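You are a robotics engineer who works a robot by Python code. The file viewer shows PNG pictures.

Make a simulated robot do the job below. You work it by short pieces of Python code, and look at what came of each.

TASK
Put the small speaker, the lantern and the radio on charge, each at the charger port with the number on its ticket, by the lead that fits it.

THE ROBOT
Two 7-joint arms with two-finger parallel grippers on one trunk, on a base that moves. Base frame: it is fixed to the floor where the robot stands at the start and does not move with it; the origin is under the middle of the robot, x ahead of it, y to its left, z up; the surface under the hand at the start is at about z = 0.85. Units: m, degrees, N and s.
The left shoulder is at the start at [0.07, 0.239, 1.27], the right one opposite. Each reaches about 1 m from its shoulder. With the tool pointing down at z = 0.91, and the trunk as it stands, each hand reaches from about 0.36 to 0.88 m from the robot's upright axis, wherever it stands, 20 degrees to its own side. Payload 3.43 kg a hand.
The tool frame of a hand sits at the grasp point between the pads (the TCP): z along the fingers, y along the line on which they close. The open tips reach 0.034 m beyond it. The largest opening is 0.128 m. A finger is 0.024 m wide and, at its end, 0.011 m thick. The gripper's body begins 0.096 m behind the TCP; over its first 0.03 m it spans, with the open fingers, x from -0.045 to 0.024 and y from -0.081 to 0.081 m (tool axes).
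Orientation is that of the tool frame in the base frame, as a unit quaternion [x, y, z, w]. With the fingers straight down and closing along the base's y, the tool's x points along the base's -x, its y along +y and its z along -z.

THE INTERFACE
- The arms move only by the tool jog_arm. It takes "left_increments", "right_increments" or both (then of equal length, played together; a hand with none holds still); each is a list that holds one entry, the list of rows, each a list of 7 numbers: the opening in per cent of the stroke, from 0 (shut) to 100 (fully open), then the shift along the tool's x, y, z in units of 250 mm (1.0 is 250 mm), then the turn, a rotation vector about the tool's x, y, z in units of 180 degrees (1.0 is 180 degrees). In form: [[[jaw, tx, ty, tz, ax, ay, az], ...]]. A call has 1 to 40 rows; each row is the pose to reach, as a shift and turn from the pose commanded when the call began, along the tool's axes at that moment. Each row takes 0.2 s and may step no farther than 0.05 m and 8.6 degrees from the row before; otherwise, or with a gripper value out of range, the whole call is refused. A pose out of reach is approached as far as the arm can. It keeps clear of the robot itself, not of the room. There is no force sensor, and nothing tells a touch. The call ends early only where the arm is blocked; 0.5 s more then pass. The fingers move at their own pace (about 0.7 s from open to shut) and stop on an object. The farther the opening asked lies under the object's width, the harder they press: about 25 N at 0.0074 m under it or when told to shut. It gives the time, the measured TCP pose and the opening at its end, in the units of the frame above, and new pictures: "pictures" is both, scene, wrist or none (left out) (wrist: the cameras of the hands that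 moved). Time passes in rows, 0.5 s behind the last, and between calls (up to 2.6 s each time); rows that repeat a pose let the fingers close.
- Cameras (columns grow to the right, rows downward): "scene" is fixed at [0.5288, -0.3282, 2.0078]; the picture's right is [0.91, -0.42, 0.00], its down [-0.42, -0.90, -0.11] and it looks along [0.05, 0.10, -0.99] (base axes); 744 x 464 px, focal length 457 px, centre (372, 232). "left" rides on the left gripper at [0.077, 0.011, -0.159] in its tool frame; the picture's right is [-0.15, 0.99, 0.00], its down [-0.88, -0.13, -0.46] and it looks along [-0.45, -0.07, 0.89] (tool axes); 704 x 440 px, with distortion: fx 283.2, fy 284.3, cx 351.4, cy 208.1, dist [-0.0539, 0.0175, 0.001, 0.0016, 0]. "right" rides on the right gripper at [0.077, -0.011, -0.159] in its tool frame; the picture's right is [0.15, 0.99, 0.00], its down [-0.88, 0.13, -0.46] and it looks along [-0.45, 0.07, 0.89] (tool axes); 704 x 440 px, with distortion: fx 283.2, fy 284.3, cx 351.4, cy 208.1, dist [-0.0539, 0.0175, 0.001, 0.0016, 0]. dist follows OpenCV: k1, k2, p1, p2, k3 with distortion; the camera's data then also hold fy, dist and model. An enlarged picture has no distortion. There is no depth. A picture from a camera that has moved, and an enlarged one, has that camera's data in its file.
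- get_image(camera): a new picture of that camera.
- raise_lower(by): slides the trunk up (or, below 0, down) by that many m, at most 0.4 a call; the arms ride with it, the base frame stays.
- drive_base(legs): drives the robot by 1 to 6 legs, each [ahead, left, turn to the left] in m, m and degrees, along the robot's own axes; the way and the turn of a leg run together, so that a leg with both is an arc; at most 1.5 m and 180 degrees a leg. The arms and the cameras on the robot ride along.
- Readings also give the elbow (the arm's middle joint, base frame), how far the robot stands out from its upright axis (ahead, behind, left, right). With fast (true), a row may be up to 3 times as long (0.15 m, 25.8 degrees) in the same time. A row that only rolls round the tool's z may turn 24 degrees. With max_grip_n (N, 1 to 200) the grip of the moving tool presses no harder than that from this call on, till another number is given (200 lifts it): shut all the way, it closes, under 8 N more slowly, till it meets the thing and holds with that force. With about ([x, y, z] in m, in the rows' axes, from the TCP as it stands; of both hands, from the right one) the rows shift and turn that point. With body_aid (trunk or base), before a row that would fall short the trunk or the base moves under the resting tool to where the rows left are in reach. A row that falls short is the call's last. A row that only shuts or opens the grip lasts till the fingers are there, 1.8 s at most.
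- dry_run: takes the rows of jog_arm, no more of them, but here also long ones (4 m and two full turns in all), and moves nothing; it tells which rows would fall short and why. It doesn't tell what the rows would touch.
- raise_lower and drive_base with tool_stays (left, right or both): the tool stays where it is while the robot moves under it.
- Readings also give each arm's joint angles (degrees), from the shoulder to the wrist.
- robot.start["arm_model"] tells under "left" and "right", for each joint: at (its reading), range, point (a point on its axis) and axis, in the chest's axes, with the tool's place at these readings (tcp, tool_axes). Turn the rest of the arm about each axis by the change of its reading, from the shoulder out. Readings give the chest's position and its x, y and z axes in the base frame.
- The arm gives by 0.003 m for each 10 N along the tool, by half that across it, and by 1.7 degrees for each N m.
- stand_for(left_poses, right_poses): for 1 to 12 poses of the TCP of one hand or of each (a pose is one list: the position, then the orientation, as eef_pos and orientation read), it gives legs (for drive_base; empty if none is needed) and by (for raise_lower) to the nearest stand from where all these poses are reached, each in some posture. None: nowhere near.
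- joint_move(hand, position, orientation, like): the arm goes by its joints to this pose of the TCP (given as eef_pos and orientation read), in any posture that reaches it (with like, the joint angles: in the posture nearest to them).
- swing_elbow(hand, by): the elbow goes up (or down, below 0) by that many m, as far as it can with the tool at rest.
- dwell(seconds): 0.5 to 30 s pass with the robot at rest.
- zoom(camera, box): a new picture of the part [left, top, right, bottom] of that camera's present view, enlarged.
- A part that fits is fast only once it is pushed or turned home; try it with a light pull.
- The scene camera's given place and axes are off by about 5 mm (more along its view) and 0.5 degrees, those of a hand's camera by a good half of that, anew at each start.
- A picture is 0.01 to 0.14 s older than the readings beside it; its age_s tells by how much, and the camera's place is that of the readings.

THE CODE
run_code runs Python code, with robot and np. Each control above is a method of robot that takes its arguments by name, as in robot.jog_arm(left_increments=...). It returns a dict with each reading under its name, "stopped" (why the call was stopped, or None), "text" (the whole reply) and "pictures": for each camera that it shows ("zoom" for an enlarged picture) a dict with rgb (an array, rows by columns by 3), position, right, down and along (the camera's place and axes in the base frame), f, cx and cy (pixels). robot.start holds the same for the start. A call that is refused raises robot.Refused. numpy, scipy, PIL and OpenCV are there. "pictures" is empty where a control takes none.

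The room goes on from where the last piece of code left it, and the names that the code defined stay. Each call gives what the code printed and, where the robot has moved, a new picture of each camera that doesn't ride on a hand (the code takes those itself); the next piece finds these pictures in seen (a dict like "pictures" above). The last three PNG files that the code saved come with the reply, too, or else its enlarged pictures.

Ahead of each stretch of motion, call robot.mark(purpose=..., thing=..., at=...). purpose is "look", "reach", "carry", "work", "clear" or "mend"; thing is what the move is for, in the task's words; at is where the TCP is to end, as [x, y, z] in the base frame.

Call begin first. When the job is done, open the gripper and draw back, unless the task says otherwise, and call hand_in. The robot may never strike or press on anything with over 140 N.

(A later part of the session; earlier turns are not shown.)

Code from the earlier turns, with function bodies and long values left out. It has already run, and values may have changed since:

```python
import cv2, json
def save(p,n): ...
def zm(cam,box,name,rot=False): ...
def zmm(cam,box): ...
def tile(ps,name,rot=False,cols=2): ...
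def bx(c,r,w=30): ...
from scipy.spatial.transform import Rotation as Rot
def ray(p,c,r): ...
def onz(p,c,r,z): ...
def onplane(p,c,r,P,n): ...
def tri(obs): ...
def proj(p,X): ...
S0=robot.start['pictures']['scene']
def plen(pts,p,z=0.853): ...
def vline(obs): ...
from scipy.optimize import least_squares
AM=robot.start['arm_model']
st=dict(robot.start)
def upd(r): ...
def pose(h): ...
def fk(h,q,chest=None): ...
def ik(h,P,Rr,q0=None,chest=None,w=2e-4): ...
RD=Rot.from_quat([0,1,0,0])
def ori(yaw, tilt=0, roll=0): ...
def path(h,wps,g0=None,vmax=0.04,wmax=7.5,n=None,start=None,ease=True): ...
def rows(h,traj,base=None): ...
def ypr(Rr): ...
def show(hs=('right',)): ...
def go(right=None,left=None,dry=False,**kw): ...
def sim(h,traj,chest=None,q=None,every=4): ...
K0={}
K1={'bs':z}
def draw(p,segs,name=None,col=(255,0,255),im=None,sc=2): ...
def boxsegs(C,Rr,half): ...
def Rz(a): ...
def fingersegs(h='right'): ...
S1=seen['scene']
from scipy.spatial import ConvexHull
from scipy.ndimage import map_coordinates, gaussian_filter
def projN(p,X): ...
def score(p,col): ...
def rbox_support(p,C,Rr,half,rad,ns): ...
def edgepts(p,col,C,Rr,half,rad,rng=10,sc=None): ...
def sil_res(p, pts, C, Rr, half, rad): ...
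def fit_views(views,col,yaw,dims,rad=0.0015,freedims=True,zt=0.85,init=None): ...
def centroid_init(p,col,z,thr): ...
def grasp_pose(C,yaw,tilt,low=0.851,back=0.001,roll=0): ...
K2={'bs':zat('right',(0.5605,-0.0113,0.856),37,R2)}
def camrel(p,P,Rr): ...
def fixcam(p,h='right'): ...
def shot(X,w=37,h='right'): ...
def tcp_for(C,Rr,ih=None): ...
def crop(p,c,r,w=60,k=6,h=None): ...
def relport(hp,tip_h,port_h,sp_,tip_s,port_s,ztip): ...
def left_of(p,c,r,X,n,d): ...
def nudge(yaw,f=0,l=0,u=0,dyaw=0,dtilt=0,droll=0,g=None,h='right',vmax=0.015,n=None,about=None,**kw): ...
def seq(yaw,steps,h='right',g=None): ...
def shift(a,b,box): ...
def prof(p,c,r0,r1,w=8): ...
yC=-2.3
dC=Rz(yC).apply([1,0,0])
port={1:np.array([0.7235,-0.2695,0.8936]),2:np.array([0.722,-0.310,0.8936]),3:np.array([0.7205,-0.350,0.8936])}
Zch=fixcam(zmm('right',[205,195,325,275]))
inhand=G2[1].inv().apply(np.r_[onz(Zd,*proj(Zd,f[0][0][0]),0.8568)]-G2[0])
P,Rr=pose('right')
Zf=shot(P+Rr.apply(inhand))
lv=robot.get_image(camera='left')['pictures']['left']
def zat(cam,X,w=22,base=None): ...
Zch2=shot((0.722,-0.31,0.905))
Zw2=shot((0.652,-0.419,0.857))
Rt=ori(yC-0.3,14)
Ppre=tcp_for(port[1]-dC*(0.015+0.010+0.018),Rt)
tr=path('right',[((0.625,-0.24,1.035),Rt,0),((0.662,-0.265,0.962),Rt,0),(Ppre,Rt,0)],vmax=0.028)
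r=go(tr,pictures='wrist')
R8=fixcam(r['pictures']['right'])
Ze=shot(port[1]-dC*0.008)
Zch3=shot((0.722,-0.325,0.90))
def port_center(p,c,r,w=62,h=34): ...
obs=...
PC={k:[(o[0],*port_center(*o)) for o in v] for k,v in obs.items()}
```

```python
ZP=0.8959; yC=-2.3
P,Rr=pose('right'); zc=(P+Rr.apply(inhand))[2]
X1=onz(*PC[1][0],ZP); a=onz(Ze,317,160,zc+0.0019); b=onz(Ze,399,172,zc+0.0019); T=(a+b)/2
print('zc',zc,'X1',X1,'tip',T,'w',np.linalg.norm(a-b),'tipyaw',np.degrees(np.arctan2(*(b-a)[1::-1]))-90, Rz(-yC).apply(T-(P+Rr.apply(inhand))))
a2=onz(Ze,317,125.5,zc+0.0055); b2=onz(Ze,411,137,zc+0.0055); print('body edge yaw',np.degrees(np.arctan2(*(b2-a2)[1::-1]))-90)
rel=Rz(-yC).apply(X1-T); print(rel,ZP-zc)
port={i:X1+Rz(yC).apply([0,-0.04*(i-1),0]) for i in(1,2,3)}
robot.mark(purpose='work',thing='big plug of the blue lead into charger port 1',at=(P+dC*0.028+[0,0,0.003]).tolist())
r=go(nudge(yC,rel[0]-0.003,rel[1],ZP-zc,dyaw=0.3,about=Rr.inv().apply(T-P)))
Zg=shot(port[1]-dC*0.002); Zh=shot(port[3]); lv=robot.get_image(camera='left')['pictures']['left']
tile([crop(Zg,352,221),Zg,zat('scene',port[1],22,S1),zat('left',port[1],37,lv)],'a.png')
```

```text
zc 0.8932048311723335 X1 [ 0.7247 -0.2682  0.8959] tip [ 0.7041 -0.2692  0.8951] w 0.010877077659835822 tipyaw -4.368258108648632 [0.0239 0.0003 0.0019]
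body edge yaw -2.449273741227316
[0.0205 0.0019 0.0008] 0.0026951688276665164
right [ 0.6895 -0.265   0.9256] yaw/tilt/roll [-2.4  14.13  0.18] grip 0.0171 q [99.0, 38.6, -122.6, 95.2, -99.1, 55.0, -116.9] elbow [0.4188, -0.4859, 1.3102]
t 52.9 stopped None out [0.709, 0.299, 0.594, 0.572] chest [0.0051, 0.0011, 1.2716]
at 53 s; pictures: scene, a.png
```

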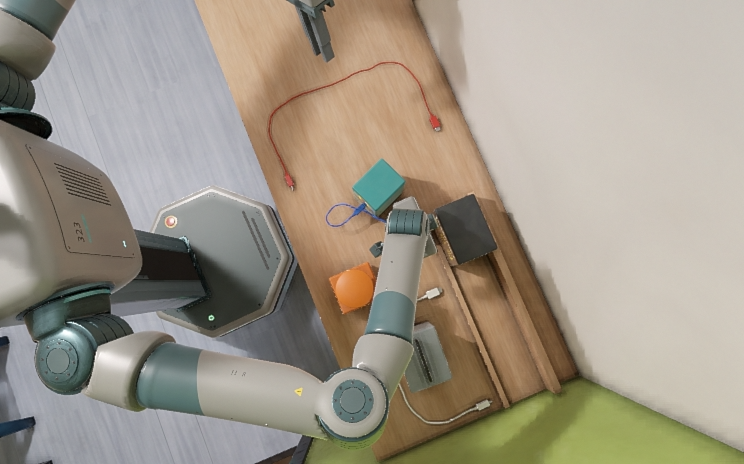

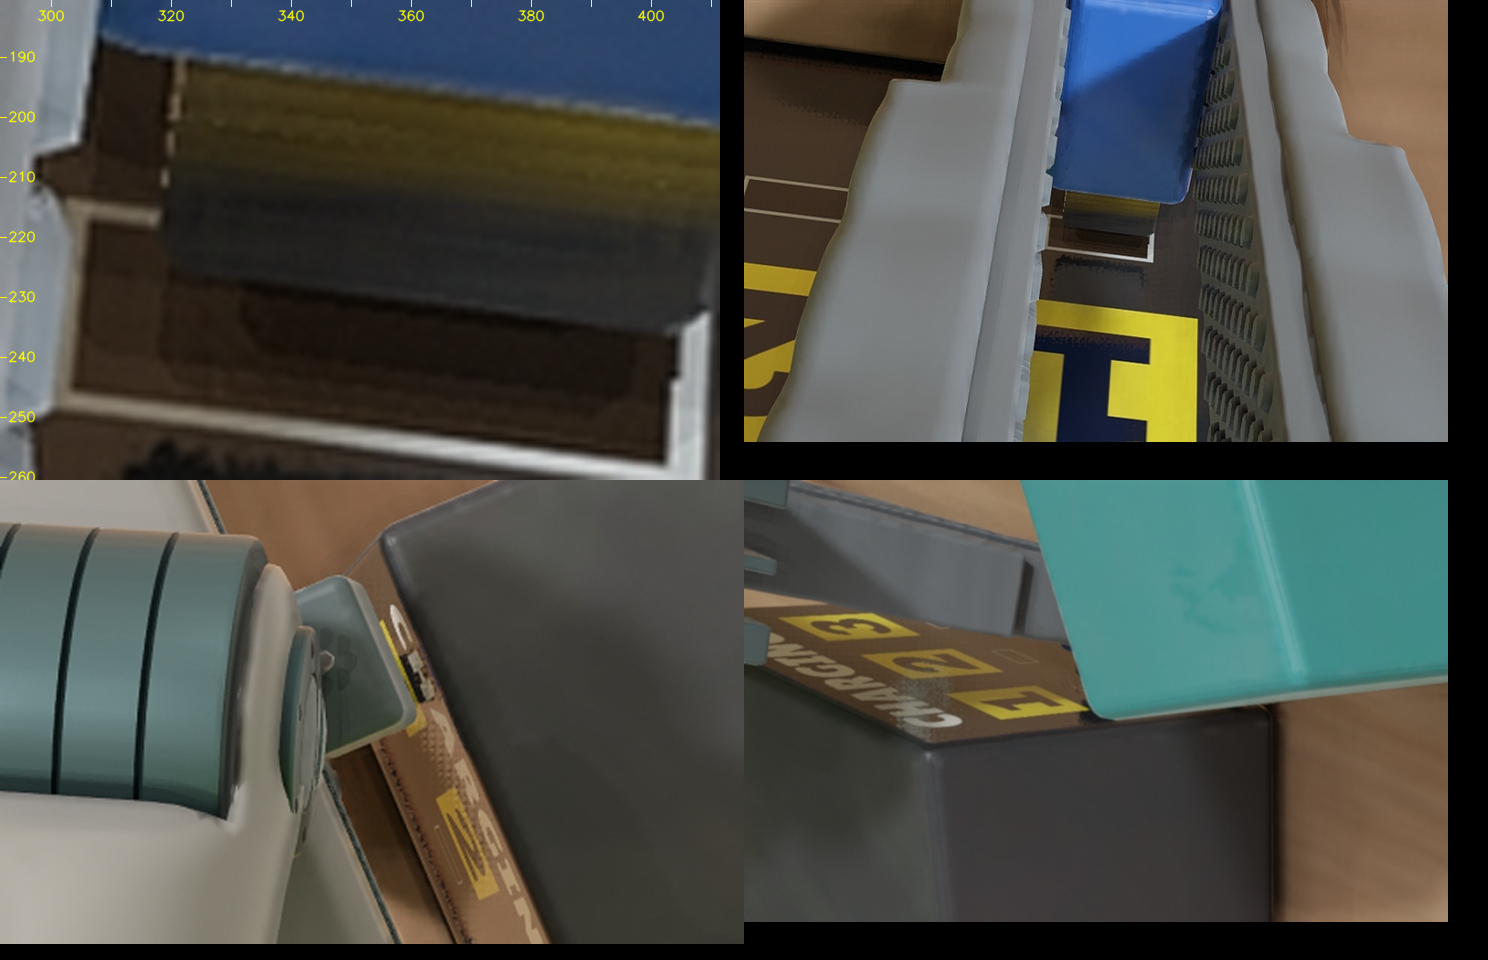

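```python
P,Rr=pose('right'); zc=(P+Rr.apply(inhand))[2]
c3=port_center(Zh,*proj(Zh,port[3]),75,36); c1=(355.6,237.3); print(c3)
def byspacing(o1,o3,d):
    l=np.linalg.norm(onz(*o1,ZP)-onz(*o3,ZP)); cz=o1[0]['position'][2]; z=cz-(cz-ZP)*d/l
    return onz(*o1,z),onz(*o3,z)
X1,X3=byspacing((Zg,*c1),(Zh,*c3),0.080); print(X1,X3,np.degrees(np.arctan2(*(X1-X3)[1::-1]))-90)
a=onz(Zg,322.5,226,zc+0.0019); b=onz(Zg,404,236.5,zc+0.0019); T=(a+b)/2
print('zc',zc,'tip',T,np.linalg.norm(a-b),np.degrees(np.arctan2(*(b-a)[1::-1]))-90,'rel',Rz(-yC).apply(X1-T),X1[2]-zc)
print('sides',Rz(-yC).apply(onz(Zg,319,218,zc)-X1),Rz(-yC).apply(onz(Zg,411.5,226,zc+0.0023)-X1))
tile([crop(Zg,357,225,70,8)],'a.png',cols=1)
```

```text
[360.9414 227.2998]
[ 0.725  -0.2675  0.8965] [ 0.7218 -0.3474  0.8965] -2.2872592837601644
zc 0.8954043274919223 tip [ 0.7231 -0.2666  0.8973] 0.010787075552619155 -2.437368737308617 rel [ 0.0019 -0.0008 -0.0008] 0.0011233394002001518
sides [-0.0016 -0.0051 -0.0011] [-0.0043  0.0069  0.0012]
at 53 s; pictures: a.png
```

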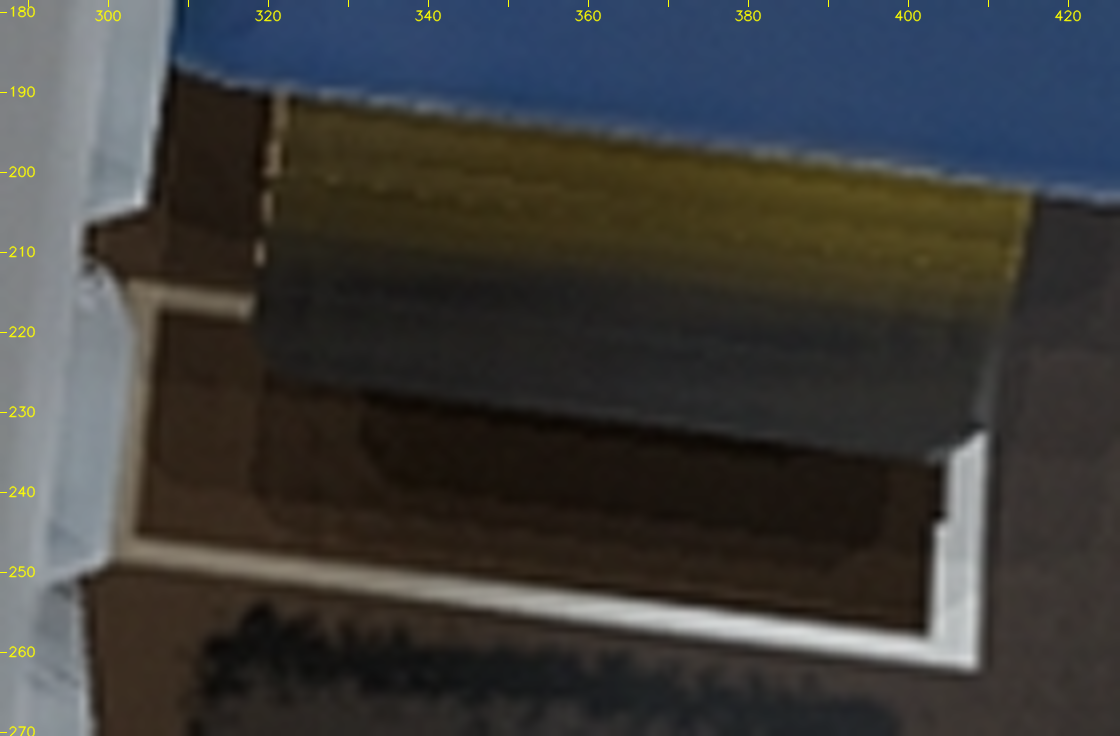

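```python
r=go(seq(yC,[(0,-.9,1.0),(0.8,-.9,1.0),(1.9,-.9,1.0),(3.2,-.9,1.0),(4.4,-.9,1.0)]))
Zg=shot(port[1]-dC*0.002); tile([crop(Zg,357,225,70,8)],'a.png',cols=1)
```

```text
right [ 0.6924 -0.2667  0.925 ] yaw/tilt/roll [-2.4  14.02  0.18] grip 0.0171 q [98.8, 38.4, -122.4, 94.2, -98.4, 55.2, -117.9] elbow [0.4195, -0.4856, 1.3091]
t 54.7 stopped None out [0.713, 0.299, 0.594, 0.571] chest [0.0052, 0.001, 1.2716]
at 55 s; pictures: scene, a.png
```

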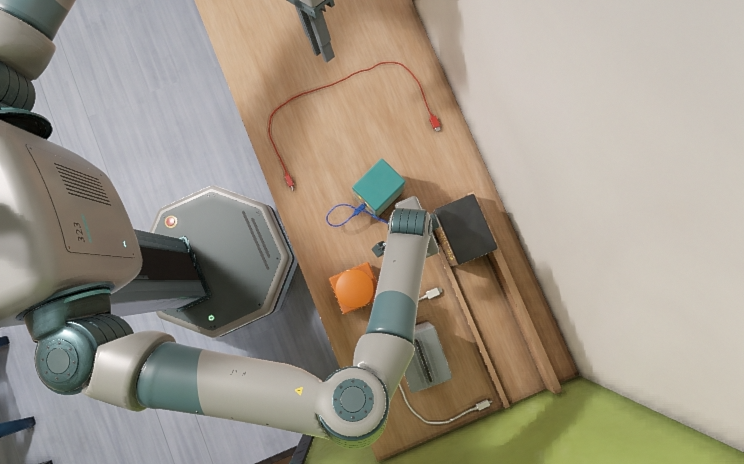

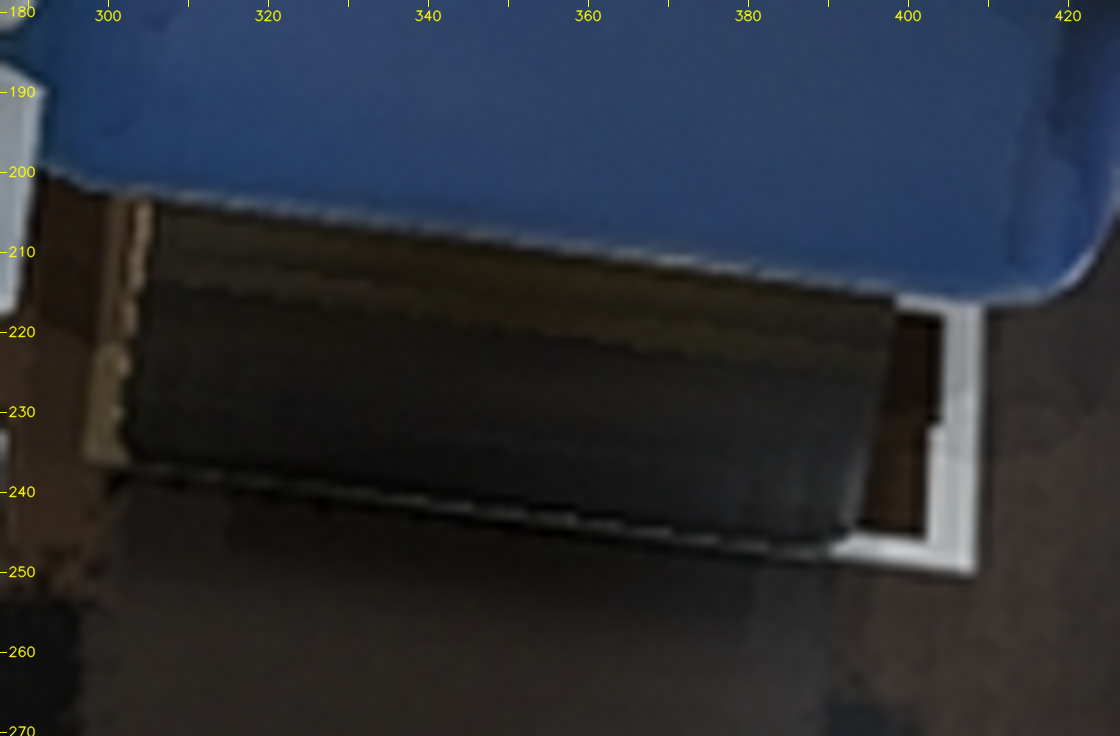

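```python
r=go(seq(yC,[(-1.5,.2,-.4),(-1.5,.55,-1.3),(-0.3,.55,-1.3),(1.0,.55,-1.3),(2.2,.55,-1.3)]))
Zg=shot(port[1]-dC*0.002); tile([crop(Zg,357,225,70,8)],'a.png',cols=1)
```

```text
right [ 0.6937 -0.2658  0.9245] yaw/tilt/roll [-2.39 13.78  0.29] grip 0.0171 q [98.6, 38.3, -122.3, 93.8, -98.2, 55.1, -118.2] elbow [0.4231, -0.4826, 1.3082]
t 55.9 stopped None out [0.714, 0.299, 0.594, 0.57] chest [0.0051, 0.001, 1.2716]
at 56 s; pictures: scene, a.png
```

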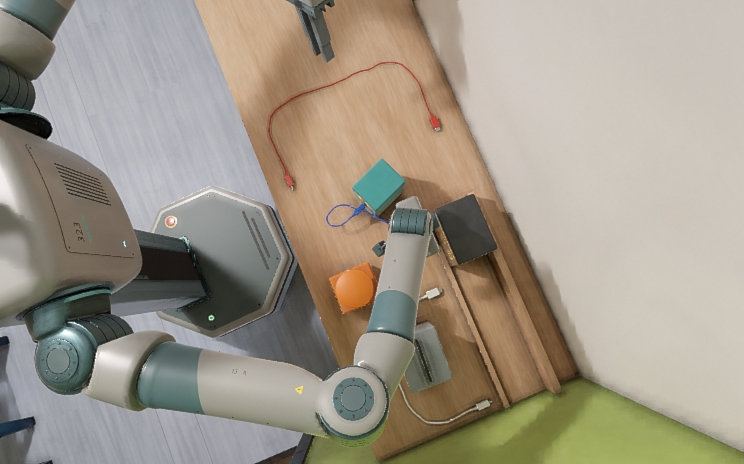

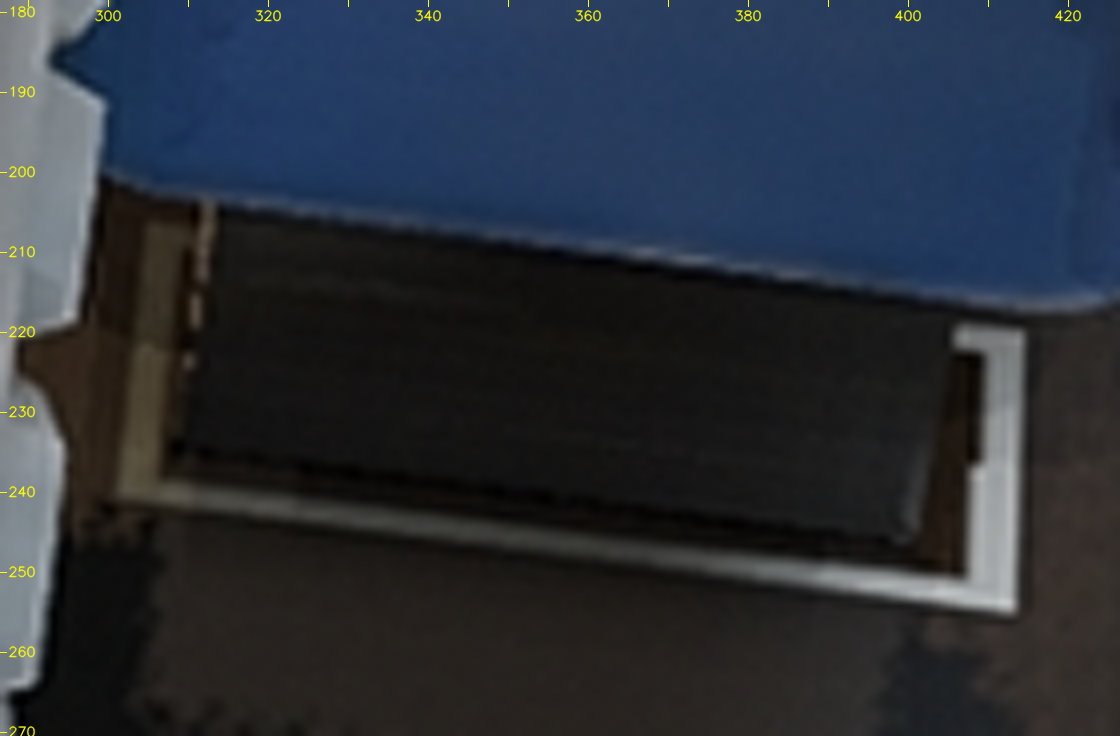

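```python
r=go(seq(yC,[(1.6*i,0.1,0) for i in range(1,8)]))
Zg=shot(port[1]-dC*0.002); tile([Zg,crop(Zg,357,225)],'a.png'); print(prof(Zg,352,150,400))
```

```text
right [ 0.7033 -0.2666  0.9247] yaw/tilt/roll [-2.4  13.32  0.17] grip 0.0171 q [98.8, 37.0, -123.1, 91.2, -95.7, 54.6, -120.4] elbow [0.4274, -0.4744, 1.3085]
t 57.7 stopped None out [0.724, 0.299, 0.594, 0.563] chest [0.0043, -0.0004, 1.2715]
[(265, 9), (269, 11), (311, 33), (336, 36)]
at 58 s; pictures: scene, a.png
```

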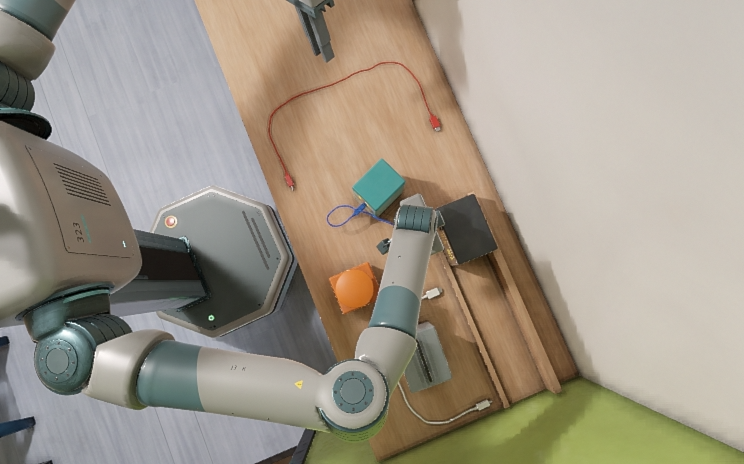

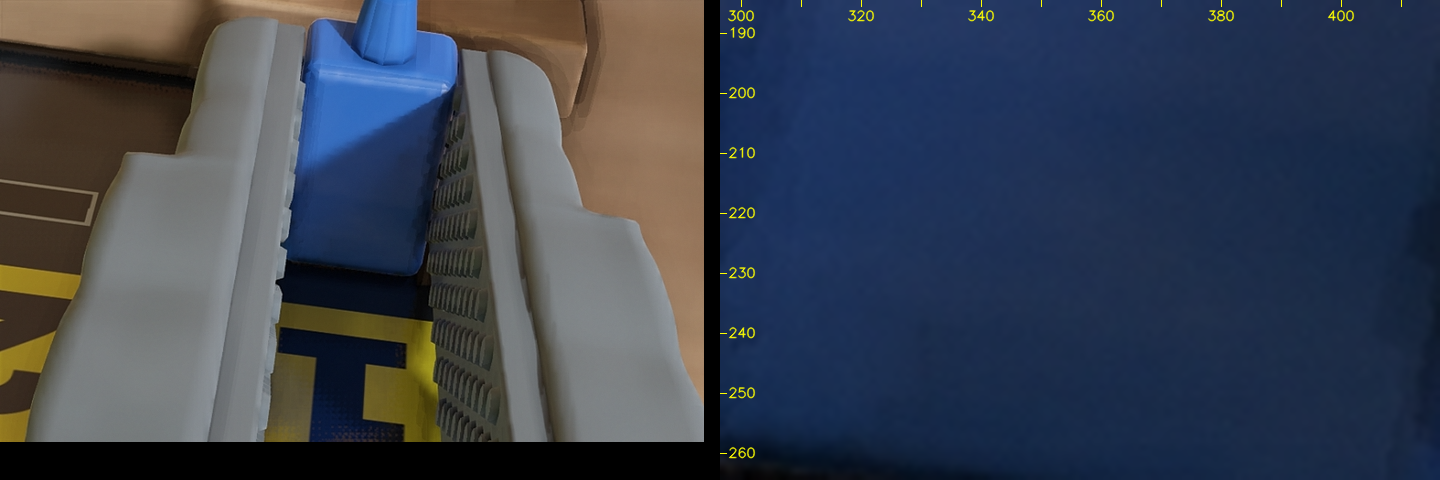

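```python
r=go(seq(yC,[(1.5,0,0),(3.0,0,0),(4.0,0,0)]))
Zg2=shot(port[1]-dC*0.002); print(prof(Zg2,352,150,400))
r=go(seq(yC,[(-2.5,0,0),(-5,0,0),(-7,0,0),(-9,0,0)]))
Zg3=shot(port[1]-dC*0.002); print(prof(Zg3,352,150,400)); tile([Zg2,Zg3],'a.png')
```

```text
right [ 0.7035 -0.2666  0.9249] yaw/tilt/roll [-2.52 12.98  0.17] grip 0.0171 q [98.7, 36.7, -122.9, 90.4, -94.9, 54.9, -121.2] elbow [0.4264, -0.4752, 1.3067]
t 58.3 stopped None out [0.725, 0.299, 0.594, 0.561] chest [0.0034, 0.0002, 1.271]
[(260, 9), (264, 10), (305, 32), (330, 38)]
right [ 0.7031 -0.2665  0.9245] yaw/tilt/roll [-2.42 13.91  0.06] grip 0.0171 q [99.0, 37.3, -123.1, 92.0, -96.8, 54.4, -119.4] elbow [0.4233, -0.478, 1.3086]
t 59.4 stopped None out [0.722, 0.299, 0.594, 0.565] chest [0.0065, -0.0, 1.2729]
[(261, 10), (265, 9), (307, 35), (332, 38)]
at 59 s; pictures: scene, a.png
```

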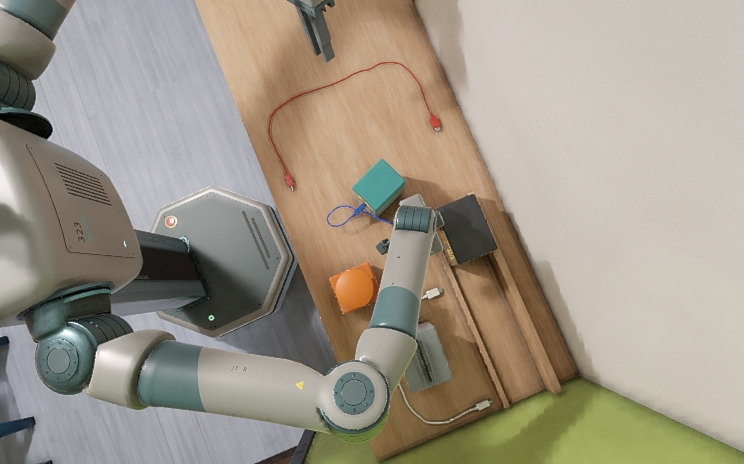

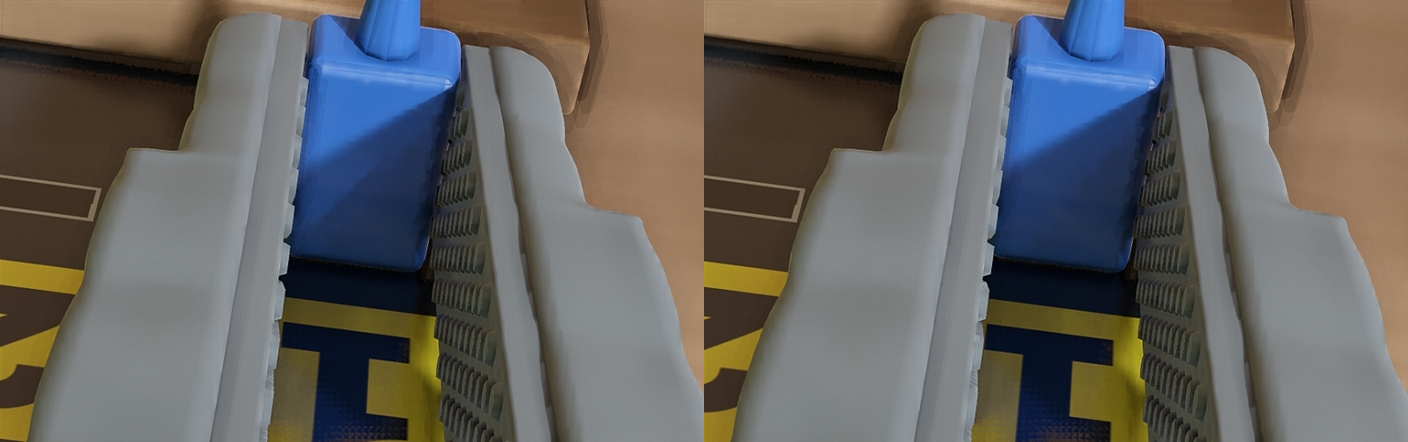

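```python
def fk2(h,q,stand,zc=1.271):
    m=AM[h]; R=np.eye(3); t=np.zeros(3); pts=[]
    for i in range(7):
        p=np.array(m['point'][i]); a=np.array(m['axis'][i]); a=a/np.linalg.norm(a)
        pts.append(R@p+t); th=np.radians(q[i]-m['at'][i]); K=np.array([[0,-a[2],a[1]],[a[2],0,-a[0]],[-a[1],a[0],0]])
        Ri=np.eye(3)+np.sin(th)*K+(1-np.cos(th))*K@K
        t=R@(p-Ri@p)+t; R=R@Ri
    C=Rz(stand[2]).as_matrix(); c=np.array([stand[0],stand[1],zc])+C@[0.005,0,0]
    return c+C@(R@np.array(m['tcp'])+t), C@R@np.array(m['tool_axes']).T, np.array([c+C@p for p in pts])
def ik2(h,P,Rr,stand,q0,ez=None,zc=1.271):
    rg=np.array(AM[h]['range']); q0=np.clip(q0,rg[:,0]+.5,rg[:,1]-.5); Rm=Rr.as_matrix()
    def f(q):
        p,r,pts=fk2(h,q,stand,zc); E=r@Rm.T
        return np.r_[p-P,0.15*(r-Rm).ravel(),(0.002 if ez is None else 0.0002)*np.radians(q-q0),0 if ez is None else 0.03*(pts[3][2]-ez)]
    s=least_squares(f,q0,bounds=(rg[:,0],rg[:,1]),max_nfev=40); p,r,pts=fk2(h,s.x,stand,zc)
    return s.x,np.linalg.norm(p-P)+0.2*np.linalg.norm(r-Rm),pts
def tip2tcp(T,Rr): return np.array(T)-Rr.apply([0,0,0.033])
def bstop(yaw,roll,tilt=8): return Rz(yaw)*Rot.from_euler('y',tilt,degrees=True)*Rot.from_euler('x',roll,degrees=True)*RD
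TK=[('right','lantern pre',(0.39,-0.32,0.895),ori(-2,15)),('right','radio pre',(0.46,-0.53,0.895),ori(-5,15)),('right','radio in',(0.51,-0.535,0.895),ori(-5,15)),
('right','port3',(0.715,-0.347,0.895),ori(-2,14)),('right','white big',(0.652,-0.419,0.855),ori(-2,14)),('right','white pin',(0.646,-0.711,0.857),ori(-2,15,-18)),
('left','lantern back',(0.552,-0.325,0.895),bstop(-2,-15,15)),('left','radio back',(0.622,-0.54,0.895),bstop(-5,-30))]
qr=np.array(st['right_joint angles']); ql=np.array([75,8,-85,65,-90,65,-107.])
for stand in [(0.03,0,-35),(0.0,-0.05,-30),(0.05,0.02,-40)]:
    print('STAND',stand)
    for h,n,T,Rr in TK:
        for ez in((1.3,1.15) if h=='right' else (1.25,)):
            q,e,pts=ik2(h,tip2tcp(T,Rr),Rr,stand,qr if h=='right' else ql,ez); print('  ',h,n,ez,q.round(0),round(e,3),'elbow',pts[3].round(2))
```

```text
STAND (0.03, 0, -35)
   right lantern pre 1.3 [  96.   25. -119.  129. -119.   62. -101.] 0.0 elbow [ 0.19 -0.59  1.3 ]
   right lantern pre 1.15 [  71.   31.  -90.  129. -122.   86. -115.] 0.0 elbow [ 0.14 -0.6   1.15]
   right radio pre 1.3 [  97.   37. -119.  101.  -99.   52. -142.] 0.0 elbow [ 0.11 -0.63  1.3 ]
   right radio pre 1.15 [  68.   41.  -76.  101. -113.   79. -151.] 0.0 elbow [ 0.07 -0.63  1.15]
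   right radio in 1.3 [  96.   31. -119.   92.  -93.   51. -148.] 0.0 elbow [ 0.15 -0.62  1.3 ]
   right radio in 1.15 [  69.   34.  -76.   92. -113.   79. -155.] 0.0 elbow [ 0.11 -0.61  1.15]
   right port3 1.3 [  96.   -9. -130.   52.  -62.   50. -159.] 0.0 elbow [ 0.35 -0.4   1.29]
   right port3 1.15 [  72.   -4.  -72.   52. -121.   80. -160.] 0.0 elbow [ 0.32 -0.42  1.15]
   right white big 1.3 [  96.    2. -134.   66.  -68.   42. -156.] 0.0 elbow [ 0.31 -0.47  1.3 ]
   right white big 1.15 [  73.   10.  -84.   66. -112.   73. -156.] 0.0 elbow [ 0.26 -0.5   1.15]
   right white pin 1.3 [  87.   12. -126.   43.  -90.   46. -172.] 0.036 elbow [ 0.26 -0.53  1.23]
   right white pin 1.15 [  87.   12. -125.   43.  -90.   46. -172.] 0.036 elbow [ 0.26 -0.53  1.23]
   left lantern back 1.25 [  88.   27. -107.   91.  -77.   56.  -87.] 0.0 elbow [0.64 0.06 1.25]
   left radio back 1.25 [  88.    0. -121.   45.  -44.   43. -121.] 0.0 elbow [ 0.56 -0.11  1.24]
STAND (0.0, -0.05, -30)
   right lantern pre 1.3 [  96.   22. -119.  129. -119.   64.  -92.] 0.0 elbow [ 0.23 -0.61  1.3 ]
   right lantern pre 1.15 [  72.   28.  -91.  129. -123.   88. -107.] 0.0 elbow [ 0.18 -0.63  1.15]
   right radio pre 1.3 [  97.   38. -119.  106. -103.   54. -132.] 0.0 elbow [ 0.13 -0.68  1.3 ]
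   right radio pre 1.15 [  68.   41.  -77.  106. -115.   80. -142.] 0.0 elbow [ 0.09 -0.68  1.15]
   right radio in 1.3 [  96.   32. -119.   96.  -98.   52. -138.] 0.0 elbow [ 0.16 -0.66  1.3 ]
   right radio in 1.15 [  69.   36.  -77.   96. -115.   80. -147.] 0.0 elbow [ 0.13 -0.66  1.15]
   right port3 1.3 [  97.  -10. -135.   51.  -58.   49. -156.] 0.0 elbow [ 0.35 -0.41  1.3 ]
   right port3 1.15 [  72.   -4.  -71.   51. -122.   81. -156.] 0.0 elbow [ 0.33 -0.44  1.15]
   right white big 1.3 [  96.    2. -134.   67.  -71.   42. -149.] 0.0 elbow [ 0.32 -0.5   1.3 ]
   right white big 1.15 [  73.   10.  -84.   67. -113.   73. -151.] 0.0 elbow [ 0.27 -0.54  1.15]
   right white pin 1.3 [  87.   14. -124.   44.  -89.   50. -172.] 0.009 elbow [ 0.27 -0.57  1.23]
   right white pin 1.15 [  86.   14. -120.   44.  -92.   51. -172.] 0.009 elbow [ 0.26 -0.57  1.23]
   left lantern back 1.25 [  88.   26. -107.   89.  -74.   58.  -94.] 0.0 elbow [0.61 0.06 1.25]
   left radio back 1.25 [  88.   -1. -122.   44.  -40.   45. -128.] 0.0 elbow [ 0.53 -0.12  1.24]
STAND (0.05, 0.02, -40)
   right lantern pre 1.3 [  96.   24. -119.  128. -118.   61. -106.] 0.0 elbow [ 0.16 -0.58  1.3 ]
   right lantern pre 1.15 [  72.   30.  -90.  128. -121.   85. -120.] 0.0 elbow [ 0.11 -0.59  1.15]
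   right radio pre 1.3 [  97.   34. -119.   98.  -96.   51. -148.] 0.0 elbow [ 0.1  -0.61  1.3 ]
   right radio pre 1.15 [  69.   37.  -77.   98. -112.   79. -155.] 0.0 elbow [ 0.06 -0.6   1.15]
   right radio in 1.3 [  96.   27. -120.   88.  -90.   50. -153.] 0.0 elbow [ 0.14 -0.59  1.3 ]
   right radio in 1.15 [  70.   30.  -77.   88. -112.   78. -159.] 0.0 elbow [ 0.11 -0.59  1.15]
   right port3 1.3 [  97.  -14. -136.   50.  -54.   48. -166.] 0.0 elbow [ 0.34 -0.37  1.3 ]
   right port3 1.15 [  72.   -8.  -72.   50. -121.   80. -164.] 0.0 elbow [ 0.32 -0.4   1.15]
   right white big 1.3 [  96.   -3. -135.   63.  -63.   41. -162.] 0.0 elbow [ 0.3  -0.45  1.3 ]
   right white big 1.15 [  73.    6.  -84.   63. -111.   73. -161.] 0.0 elbow [ 0.26 -0.48  1.15]
   right white pin 1.3 [  87.    7. -128.   41.  -90.   44. -172.] 0.053 elbow [ 0.26 -0.5   1.23]
   right white pin 1.15 [  87.    7. -127.   41.  -90.   44. -172.] 0.053 elbow [ 0.26 -0.5   1.23]
   left lantern back 1.25 [  88.   31. -107.   95.  -80.   55.  -81.] 0.0 elbow [0.67 0.06 1.25]
   left radio back 1.25 [  89.    6. -119.   53.  -52.   40. -112.] 0.0 elbow [ 0.6  -0.1   1.25]
at 59 s; pictures: none, as the robot has not moved
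```

```python
for c in [(212,186),(265,205),(293,248),(288,295),(215,337),(160,320)]: print([onz(S0,*c,z)[:2].round(3) for z in(0.1,0.2,0.3)])
r=go(seq(yC,[(-1.3,0,0),(-1.3,0,0)])); Zg4=shot(port[1]-dC*0.002); print(prof(Zg4,352,150,400))
```

```text
[array([0.083, 0.327]), array([0.106, 0.293]), array([0.13 , 0.258])]
[array([0.255, 0.157]), array([0.269, 0.132]), array([0.284, 0.106])]
[array([ 0.289, -0.059]), array([ 0.302, -0.073]), array([ 0.314, -0.087])]
[array([ 0.192, -0.229]), array([ 0.209, -0.234]), array([ 0.227, -0.239])]
[array([-0.148, -0.26 ]), array([-0.113, -0.263]), array([-0.077, -0.267])]
[array([-0.327, -0.101]), array([-0.282, -0.113]), array([-0.237, -0.125])]
right [ 0.7028 -0.2666  0.9243] yaw/tilt/roll [-2.39 14.24  0.3 ] grip 0.0171 q [99.0, 37.5, -123.2, 92.5, -97.4, 54.2, -118.7] elbow [0.4232, -0.4779, 1.3096]
t 59.8 stopped None out [0.722, 0.299, 0.594, 0.566] chest [0.0077, 0.0003, 1.2717]
[(258, 10), (262, 12), (305, 35), (331, 39)]
at 60 s; pictures: scene, 223_zoom.png
```

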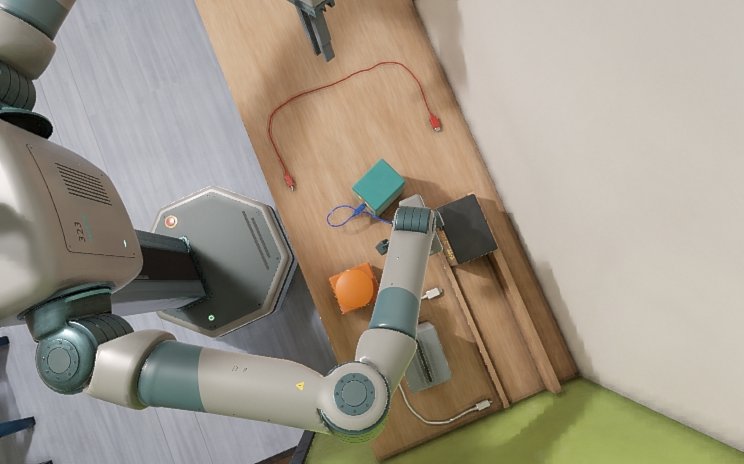

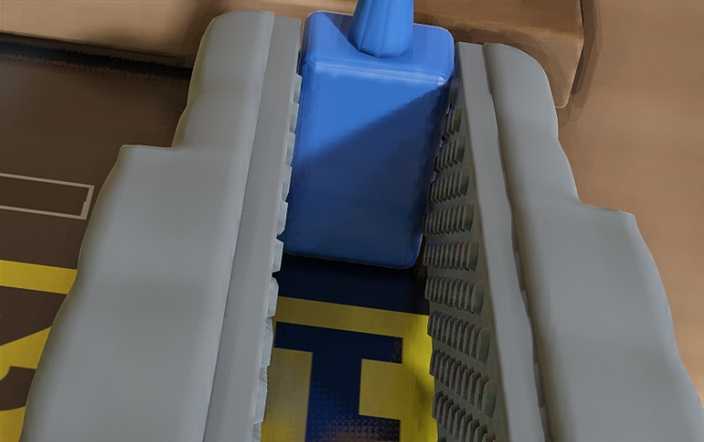

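```python
P,Rr=pose('right'); ax=Rr.apply([0,0,1])
Crp=np.array([0.4425,-0.0065,0.858]); yrp=-92.4
Pg,Rg=grasp_pose(Crp,yrp,15,low=0.851,back=0.001); Ph=Pg-Rg.apply([0,0,0.05])
P1=P+dC*0.0015
tr=[(P1,Rr,0.025),(P1,Rr,0.025)]+path('right',[(P-ax*0.035,Rr,0.026),((0.655,-0.25,1.035),ori(-12,14),0.028),((0.545,-0.125,1.06),ori(-52,15),0.03),((0.455,0.005,1.0),ori(-86,15),0.032),(Ph,Rg,0.032)],g0=0.025)
for p,r_,g in tr[2:]: print((p+r_.apply([0,0,0.034])).round(3),end='')
print(); sim('right',tr[2:]); go(tr,dry=True)
robot.mark(purpose='reach',thing='pin plug of the red lead',at=Pg.tolist())
r=go(tr,pictures='wrist'); R9=fixcam(r['pictures']['right']); save(R9,'b.png')
Zb=shot(Crp); save(Zb,'a.png'); sp15=zat('scene',port[1]-dC*0.02,22,S1); save(sp15,'c.png')
```

```text
[ 0.709 -0.267  0.901][ 0.701 -0.267  0.929][ 0.685 -0.262  0.97 ][ 0.666 -0.253  1.   ][ 0.647 -0.241  1.009][ 0.627 -0.223  1.016][ 0.606 -0.2    1.021][ 0.585 -0.174  1.025][ 0.563 -0.148  1.027][ 0.543 -0.122  1.027][ 0.52  -0.091  1.021][ 0.496 -0.058  1.009][ 0.475 -0.028  0.992][ 0.459 -0.007  0.973][0.449 0.003 0.945][0.444 0.007 0.914][0.443 0.007 0.902]
0 [ 0.701 -0.267  0.934] [  99.   38. -123.   92.  -96.   55. -120.] 0.0 elbow [ 0.427 -0.478  1.313]
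4 [ 0.639 -0.238  1.042] [ 112.   39. -122.  107.  -93.   67.  -94.] 0.0 elbow [ 0.406 -0.483  1.387]
8 [ 0.558 -0.141  1.06 ] [ 115.   26. -119.  116.  -88.   75.  -47.] 0.0 elbow [ 0.442 -0.397  1.423]
12 [ 0.473 -0.019  1.025] [ 111.    6. -117.  114.  -79.   75.   -3.] 0.0 elbow [ 0.477 -0.257  1.414]
16 [0.443 0.016 0.935] [ 103.   -1. -121.  109.  -82.   71.   16.] 0.0 elbow [ 0.493 -0.201  1.349]
every row is in reach
right [0.4405 0.0171 0.9352] yaw/tilt/roll [-92.37  15.13  -0.01] grip 0.031 q [102.9, -1.3, -120.9, 110.4, -82.7, 70.9, 17.6] elbow [0.4898, -0.2012, 1.3493]
t 64.2 stopped None out [0.691, 0.299, 0.595, 0.307] chest [0.0048, 0.0015, 1.2708]
at 64 s; pictures: scene, b.png, a.png, c.png
```

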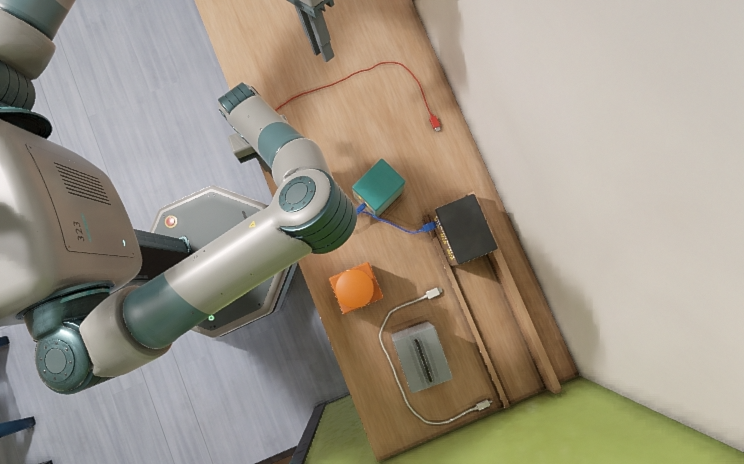

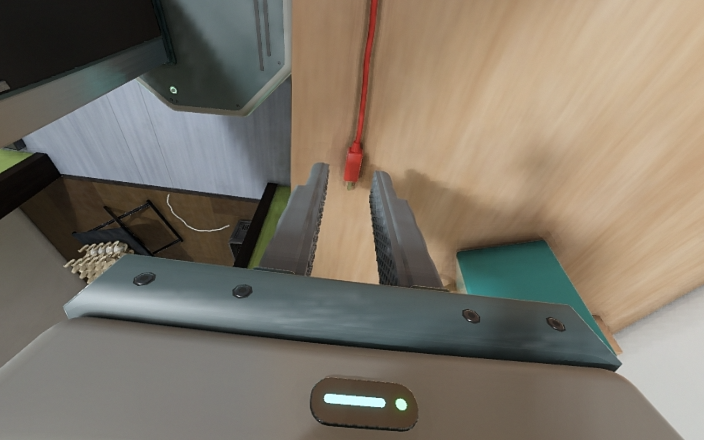

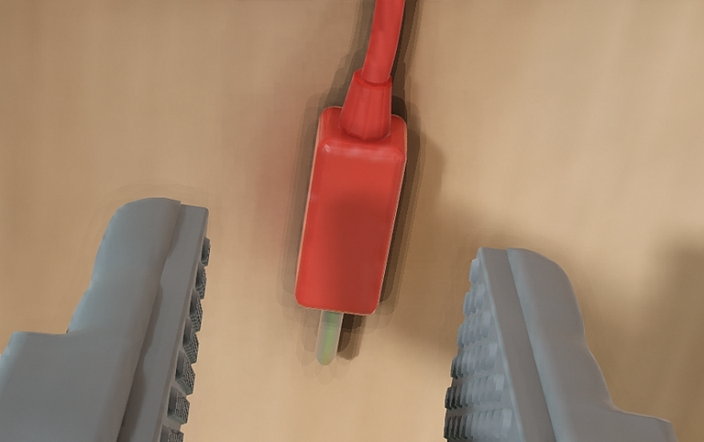

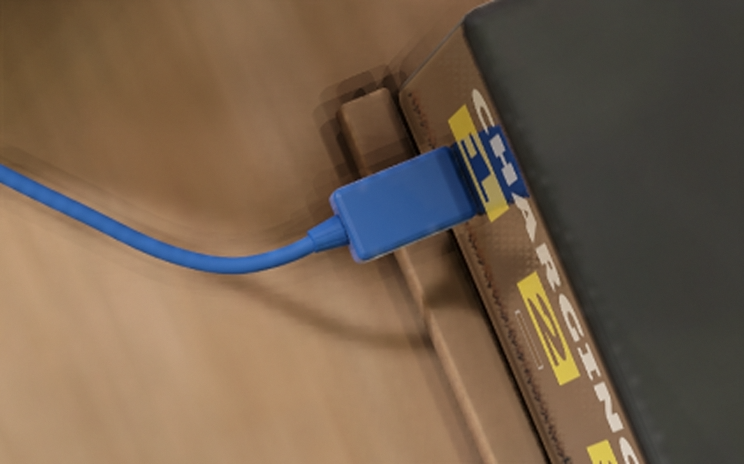

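```python
def edgepts(p,col,C,Rr,half,rad,rng=10,sc=None):
    sc=score(p,col) if sc is None else sc
    _,uv,rr=rbox_support(p,C,Rr,half,rad,np.array([[1.,0]]))
    ex=projN(p,np.array(C)+Rr.apply(np.array([[-half[0]-d,0,0] for d in np.arange(0,0.012,0.001)])))
    er=0.0052*p['f']/np.linalg.norm(np.array(C)-p['position'])
    hv=ConvexHull(uv).vertices; pts=[];ns=[]
    for a,b in zip(hv,np.roll(hv,-1)):
        e=uv[b]-uv[a]; l=np.linalg.norm(e)
        if l<8: continue
        n=np.array([e[1],-e[0]])/l
        for t in np.linspace(0.02,0.98,max(3,int(l/4))):
            q=uv[a]+t*e+n*rr[0].mean(); s=np.arange(-rng,rng+.01,0.25)
            if not(rng<q[0]<sc.shape[1]-rng and rng<q[1]<sc.shape[0]-rng): continue
            if np.linalg.norm(ex-q,axis=1).min()<er*0.85: continue
            v=map_coordinates(sc,[q[1]+s*n[1],q[0]+s*n[0]],order=1); g=-np.gradient(v); k=g.argmax()
            if v[:k+1].max()-v[k:].min()>0.10 and 1<k<len(s)-2: pts.append(q+s[k]*n); ns.append(n)
    return np.array(pts),np.array(ns)
vs=[Zb,K2['rp'],K1['rp']]
f=fit_views(vs,'red',-92.3,(0.03,0.013,0.013),zt=0.851,init=(0.4425,-0.007)); print(f)
tile([dict(rgb=draw(p,boxsegs(c,Rz(y),f[1]/2000),sc=1)) for p,(c,y) in zip(vs,f[0])],'a.png')
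```

```text
([(array([ 0.442 , -0.0059,  0.8568]), np.float64(-92.3241900221442)), (array([ 0.443 , -0.0047,  0.8568]), np.float64(-92.39049910758001)), (array([ 0.4432, -0.0062,  0.8568]), np.float64(-92.0987776465667))], array([29.1714, 12.2221, 11.5258]), np.float64(0.23186116840355453))
at 64 s; pictures: a.png
```

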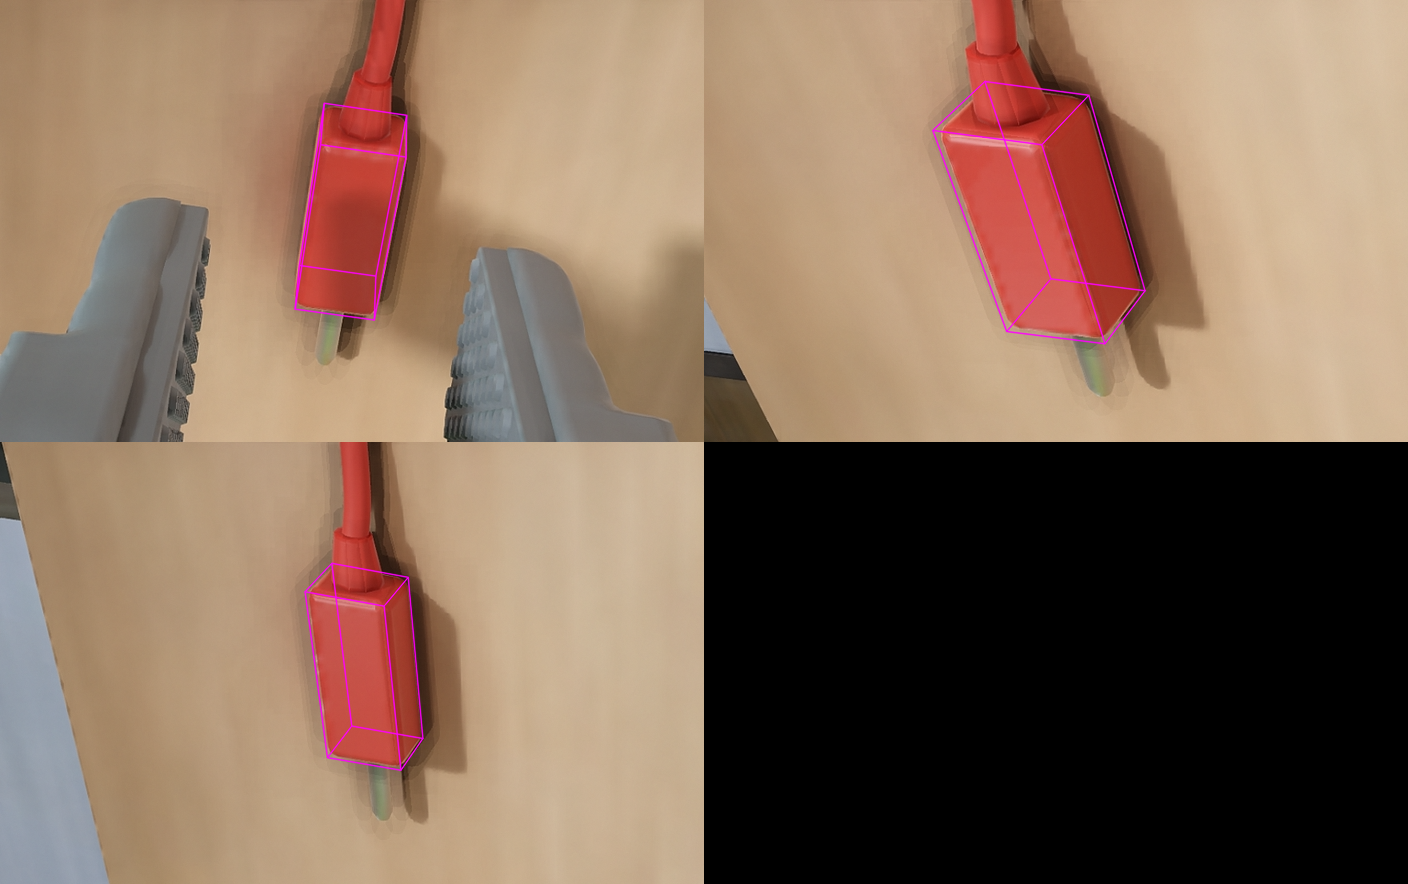

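```python
Crp=f[0][0][0]+[-0.0002,0,0]; yrp=-92.3
Pg,Rg=grasp_pose(Crp,yrp,15,low=0.8495,back=0.0015)
tr=path('right',[(Pg,Rg,0.024)],vmax=0.015)+[(Pg,Rg,0.024),(Pg,Rg,0.0)]
r=go(tr); G3=pose('right'); print(Pg)
Zd=shot(Crp); f=fit_views([Zd],'red',yrp,(0.0295,0.012,0.012),freedims=False,init=Crp,zt=0.851); print(f)
draw(Zd,boxsegs(f[0][0][0],Rz(f[0][0][1]),f[1]/2000),'a.png',sc=2)
print(G3[1].inv().apply(f[0][0][0]-G3[0]))
```

```text
right [0.4422 0.0048 0.8855] yaw/tilt/roll [-92.37  14.96  -0.02] grip 0.0119 q [98.2, -1.1, -124.7, 109.0, -88.0, 68.6, 18.4] elbow [0.4977, -0.2052, 1.3125]
t 66.3 stopped None out [0.692, 0.299, 0.596, 0.308] chest [0.005, 0.0016, 1.2708]
[0.4422 0.0044 0.8854]
([(array([ 0.4415, -0.006 ,  0.857 ]), np.float64(-90.44887389641296))], array([29.5   , 11.9996, 12.    ]), np.float64(0.7353879175604732))
[-0.0031 -0.0003  0.0303]
at 66 s; pictures: scene, a.png
```

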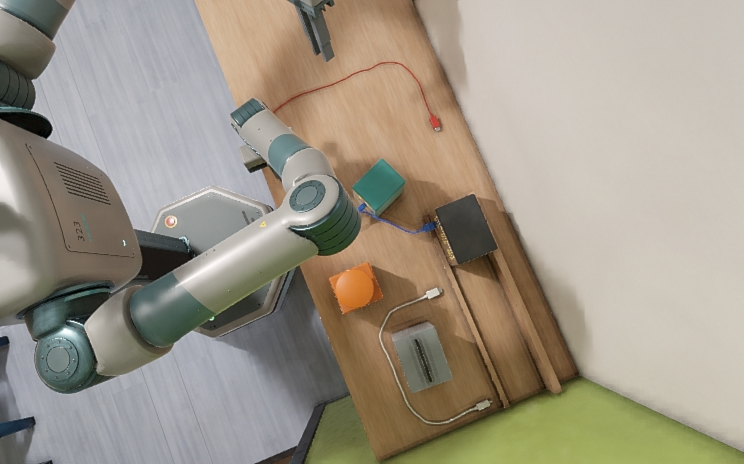

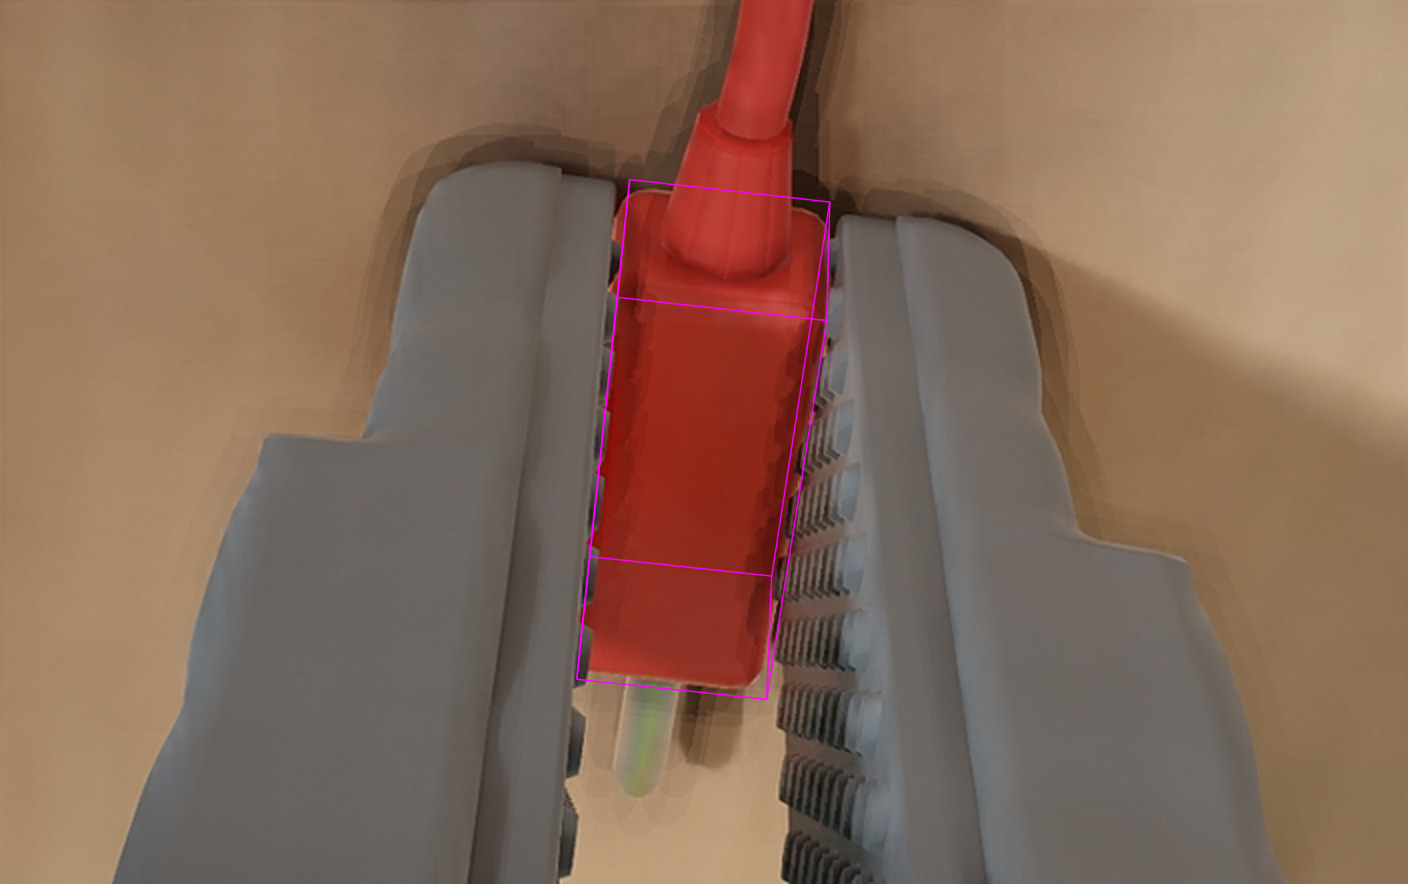

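```python
inhand=np.array([-0.0030,-0.0004,0.0308]); Zd_red=Zd
P,Rr=pose('right')
tr=path('right',[(P+[0,0,0.03],Rr,0),((0.44,-0.005,0.975),ori(-40,15),0),((0.425,-0.01,0.995),ori(22,15),0)],vmax=0.025)
q=sim('right',tr); go(tr,dry=True)
robot.mark(purpose='carry',thing='pin plug of the red lead, toward the lantern and the radio',at=[0.37,-0.25,0.995])
r=go(tr,pictures='wrist'); save(r['pictures']['right'],'a.png')
```

```text
0 [0.442 0.005 0.892] [  99.   -1. -124.  108.  -87.   69.   17.] 0.0 elbow [ 0.496 -0.205  1.317]
4 [0.442 0.002 0.947] [ 105.    0. -121.  115.  -88.   71.    2.] 0.0 elbow [ 0.488 -0.213  1.364]
8 [ 0.44  -0.005  0.973] [ 109.    2. -121.  123.  -95.   69.  -19.] 0.0 elbow [ 0.481 -0.227  1.393]
12 [ 0.436 -0.008  0.987] [ 112.    5. -122.  129. -103.   65.  -42.] 0.0 elbow [ 0.475 -0.249  1.413]
16 [ 0.427 -0.01   0.995] [ 114.    9. -124.  134. -109.   57.  -66.] 0.0 elbow [ 0.468 -0.275  1.428]
18 [ 0.425 -0.01   0.995] [ 114.    9. -125.  135. -111.   55.  -73.] 0.0 elbow [ 0.466 -0.281  1.431]
every row is in reach
right [ 0.4254 -0.0118  0.9948] yaw/tilt/roll [21.98 15.33 -0.05] grip 0.0119 q [114.2, 9.5, -123.4, 135.7, -111.0, 56.7, -71.5] elbow [0.4669, -0.2846, 1.4258]
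t 70.5 stopped None out [0.692, 0.299, 0.595, 0.37] chest [0.004, 0.0007, 1.2706]
at 70 s; pictures: scene, a.png
```

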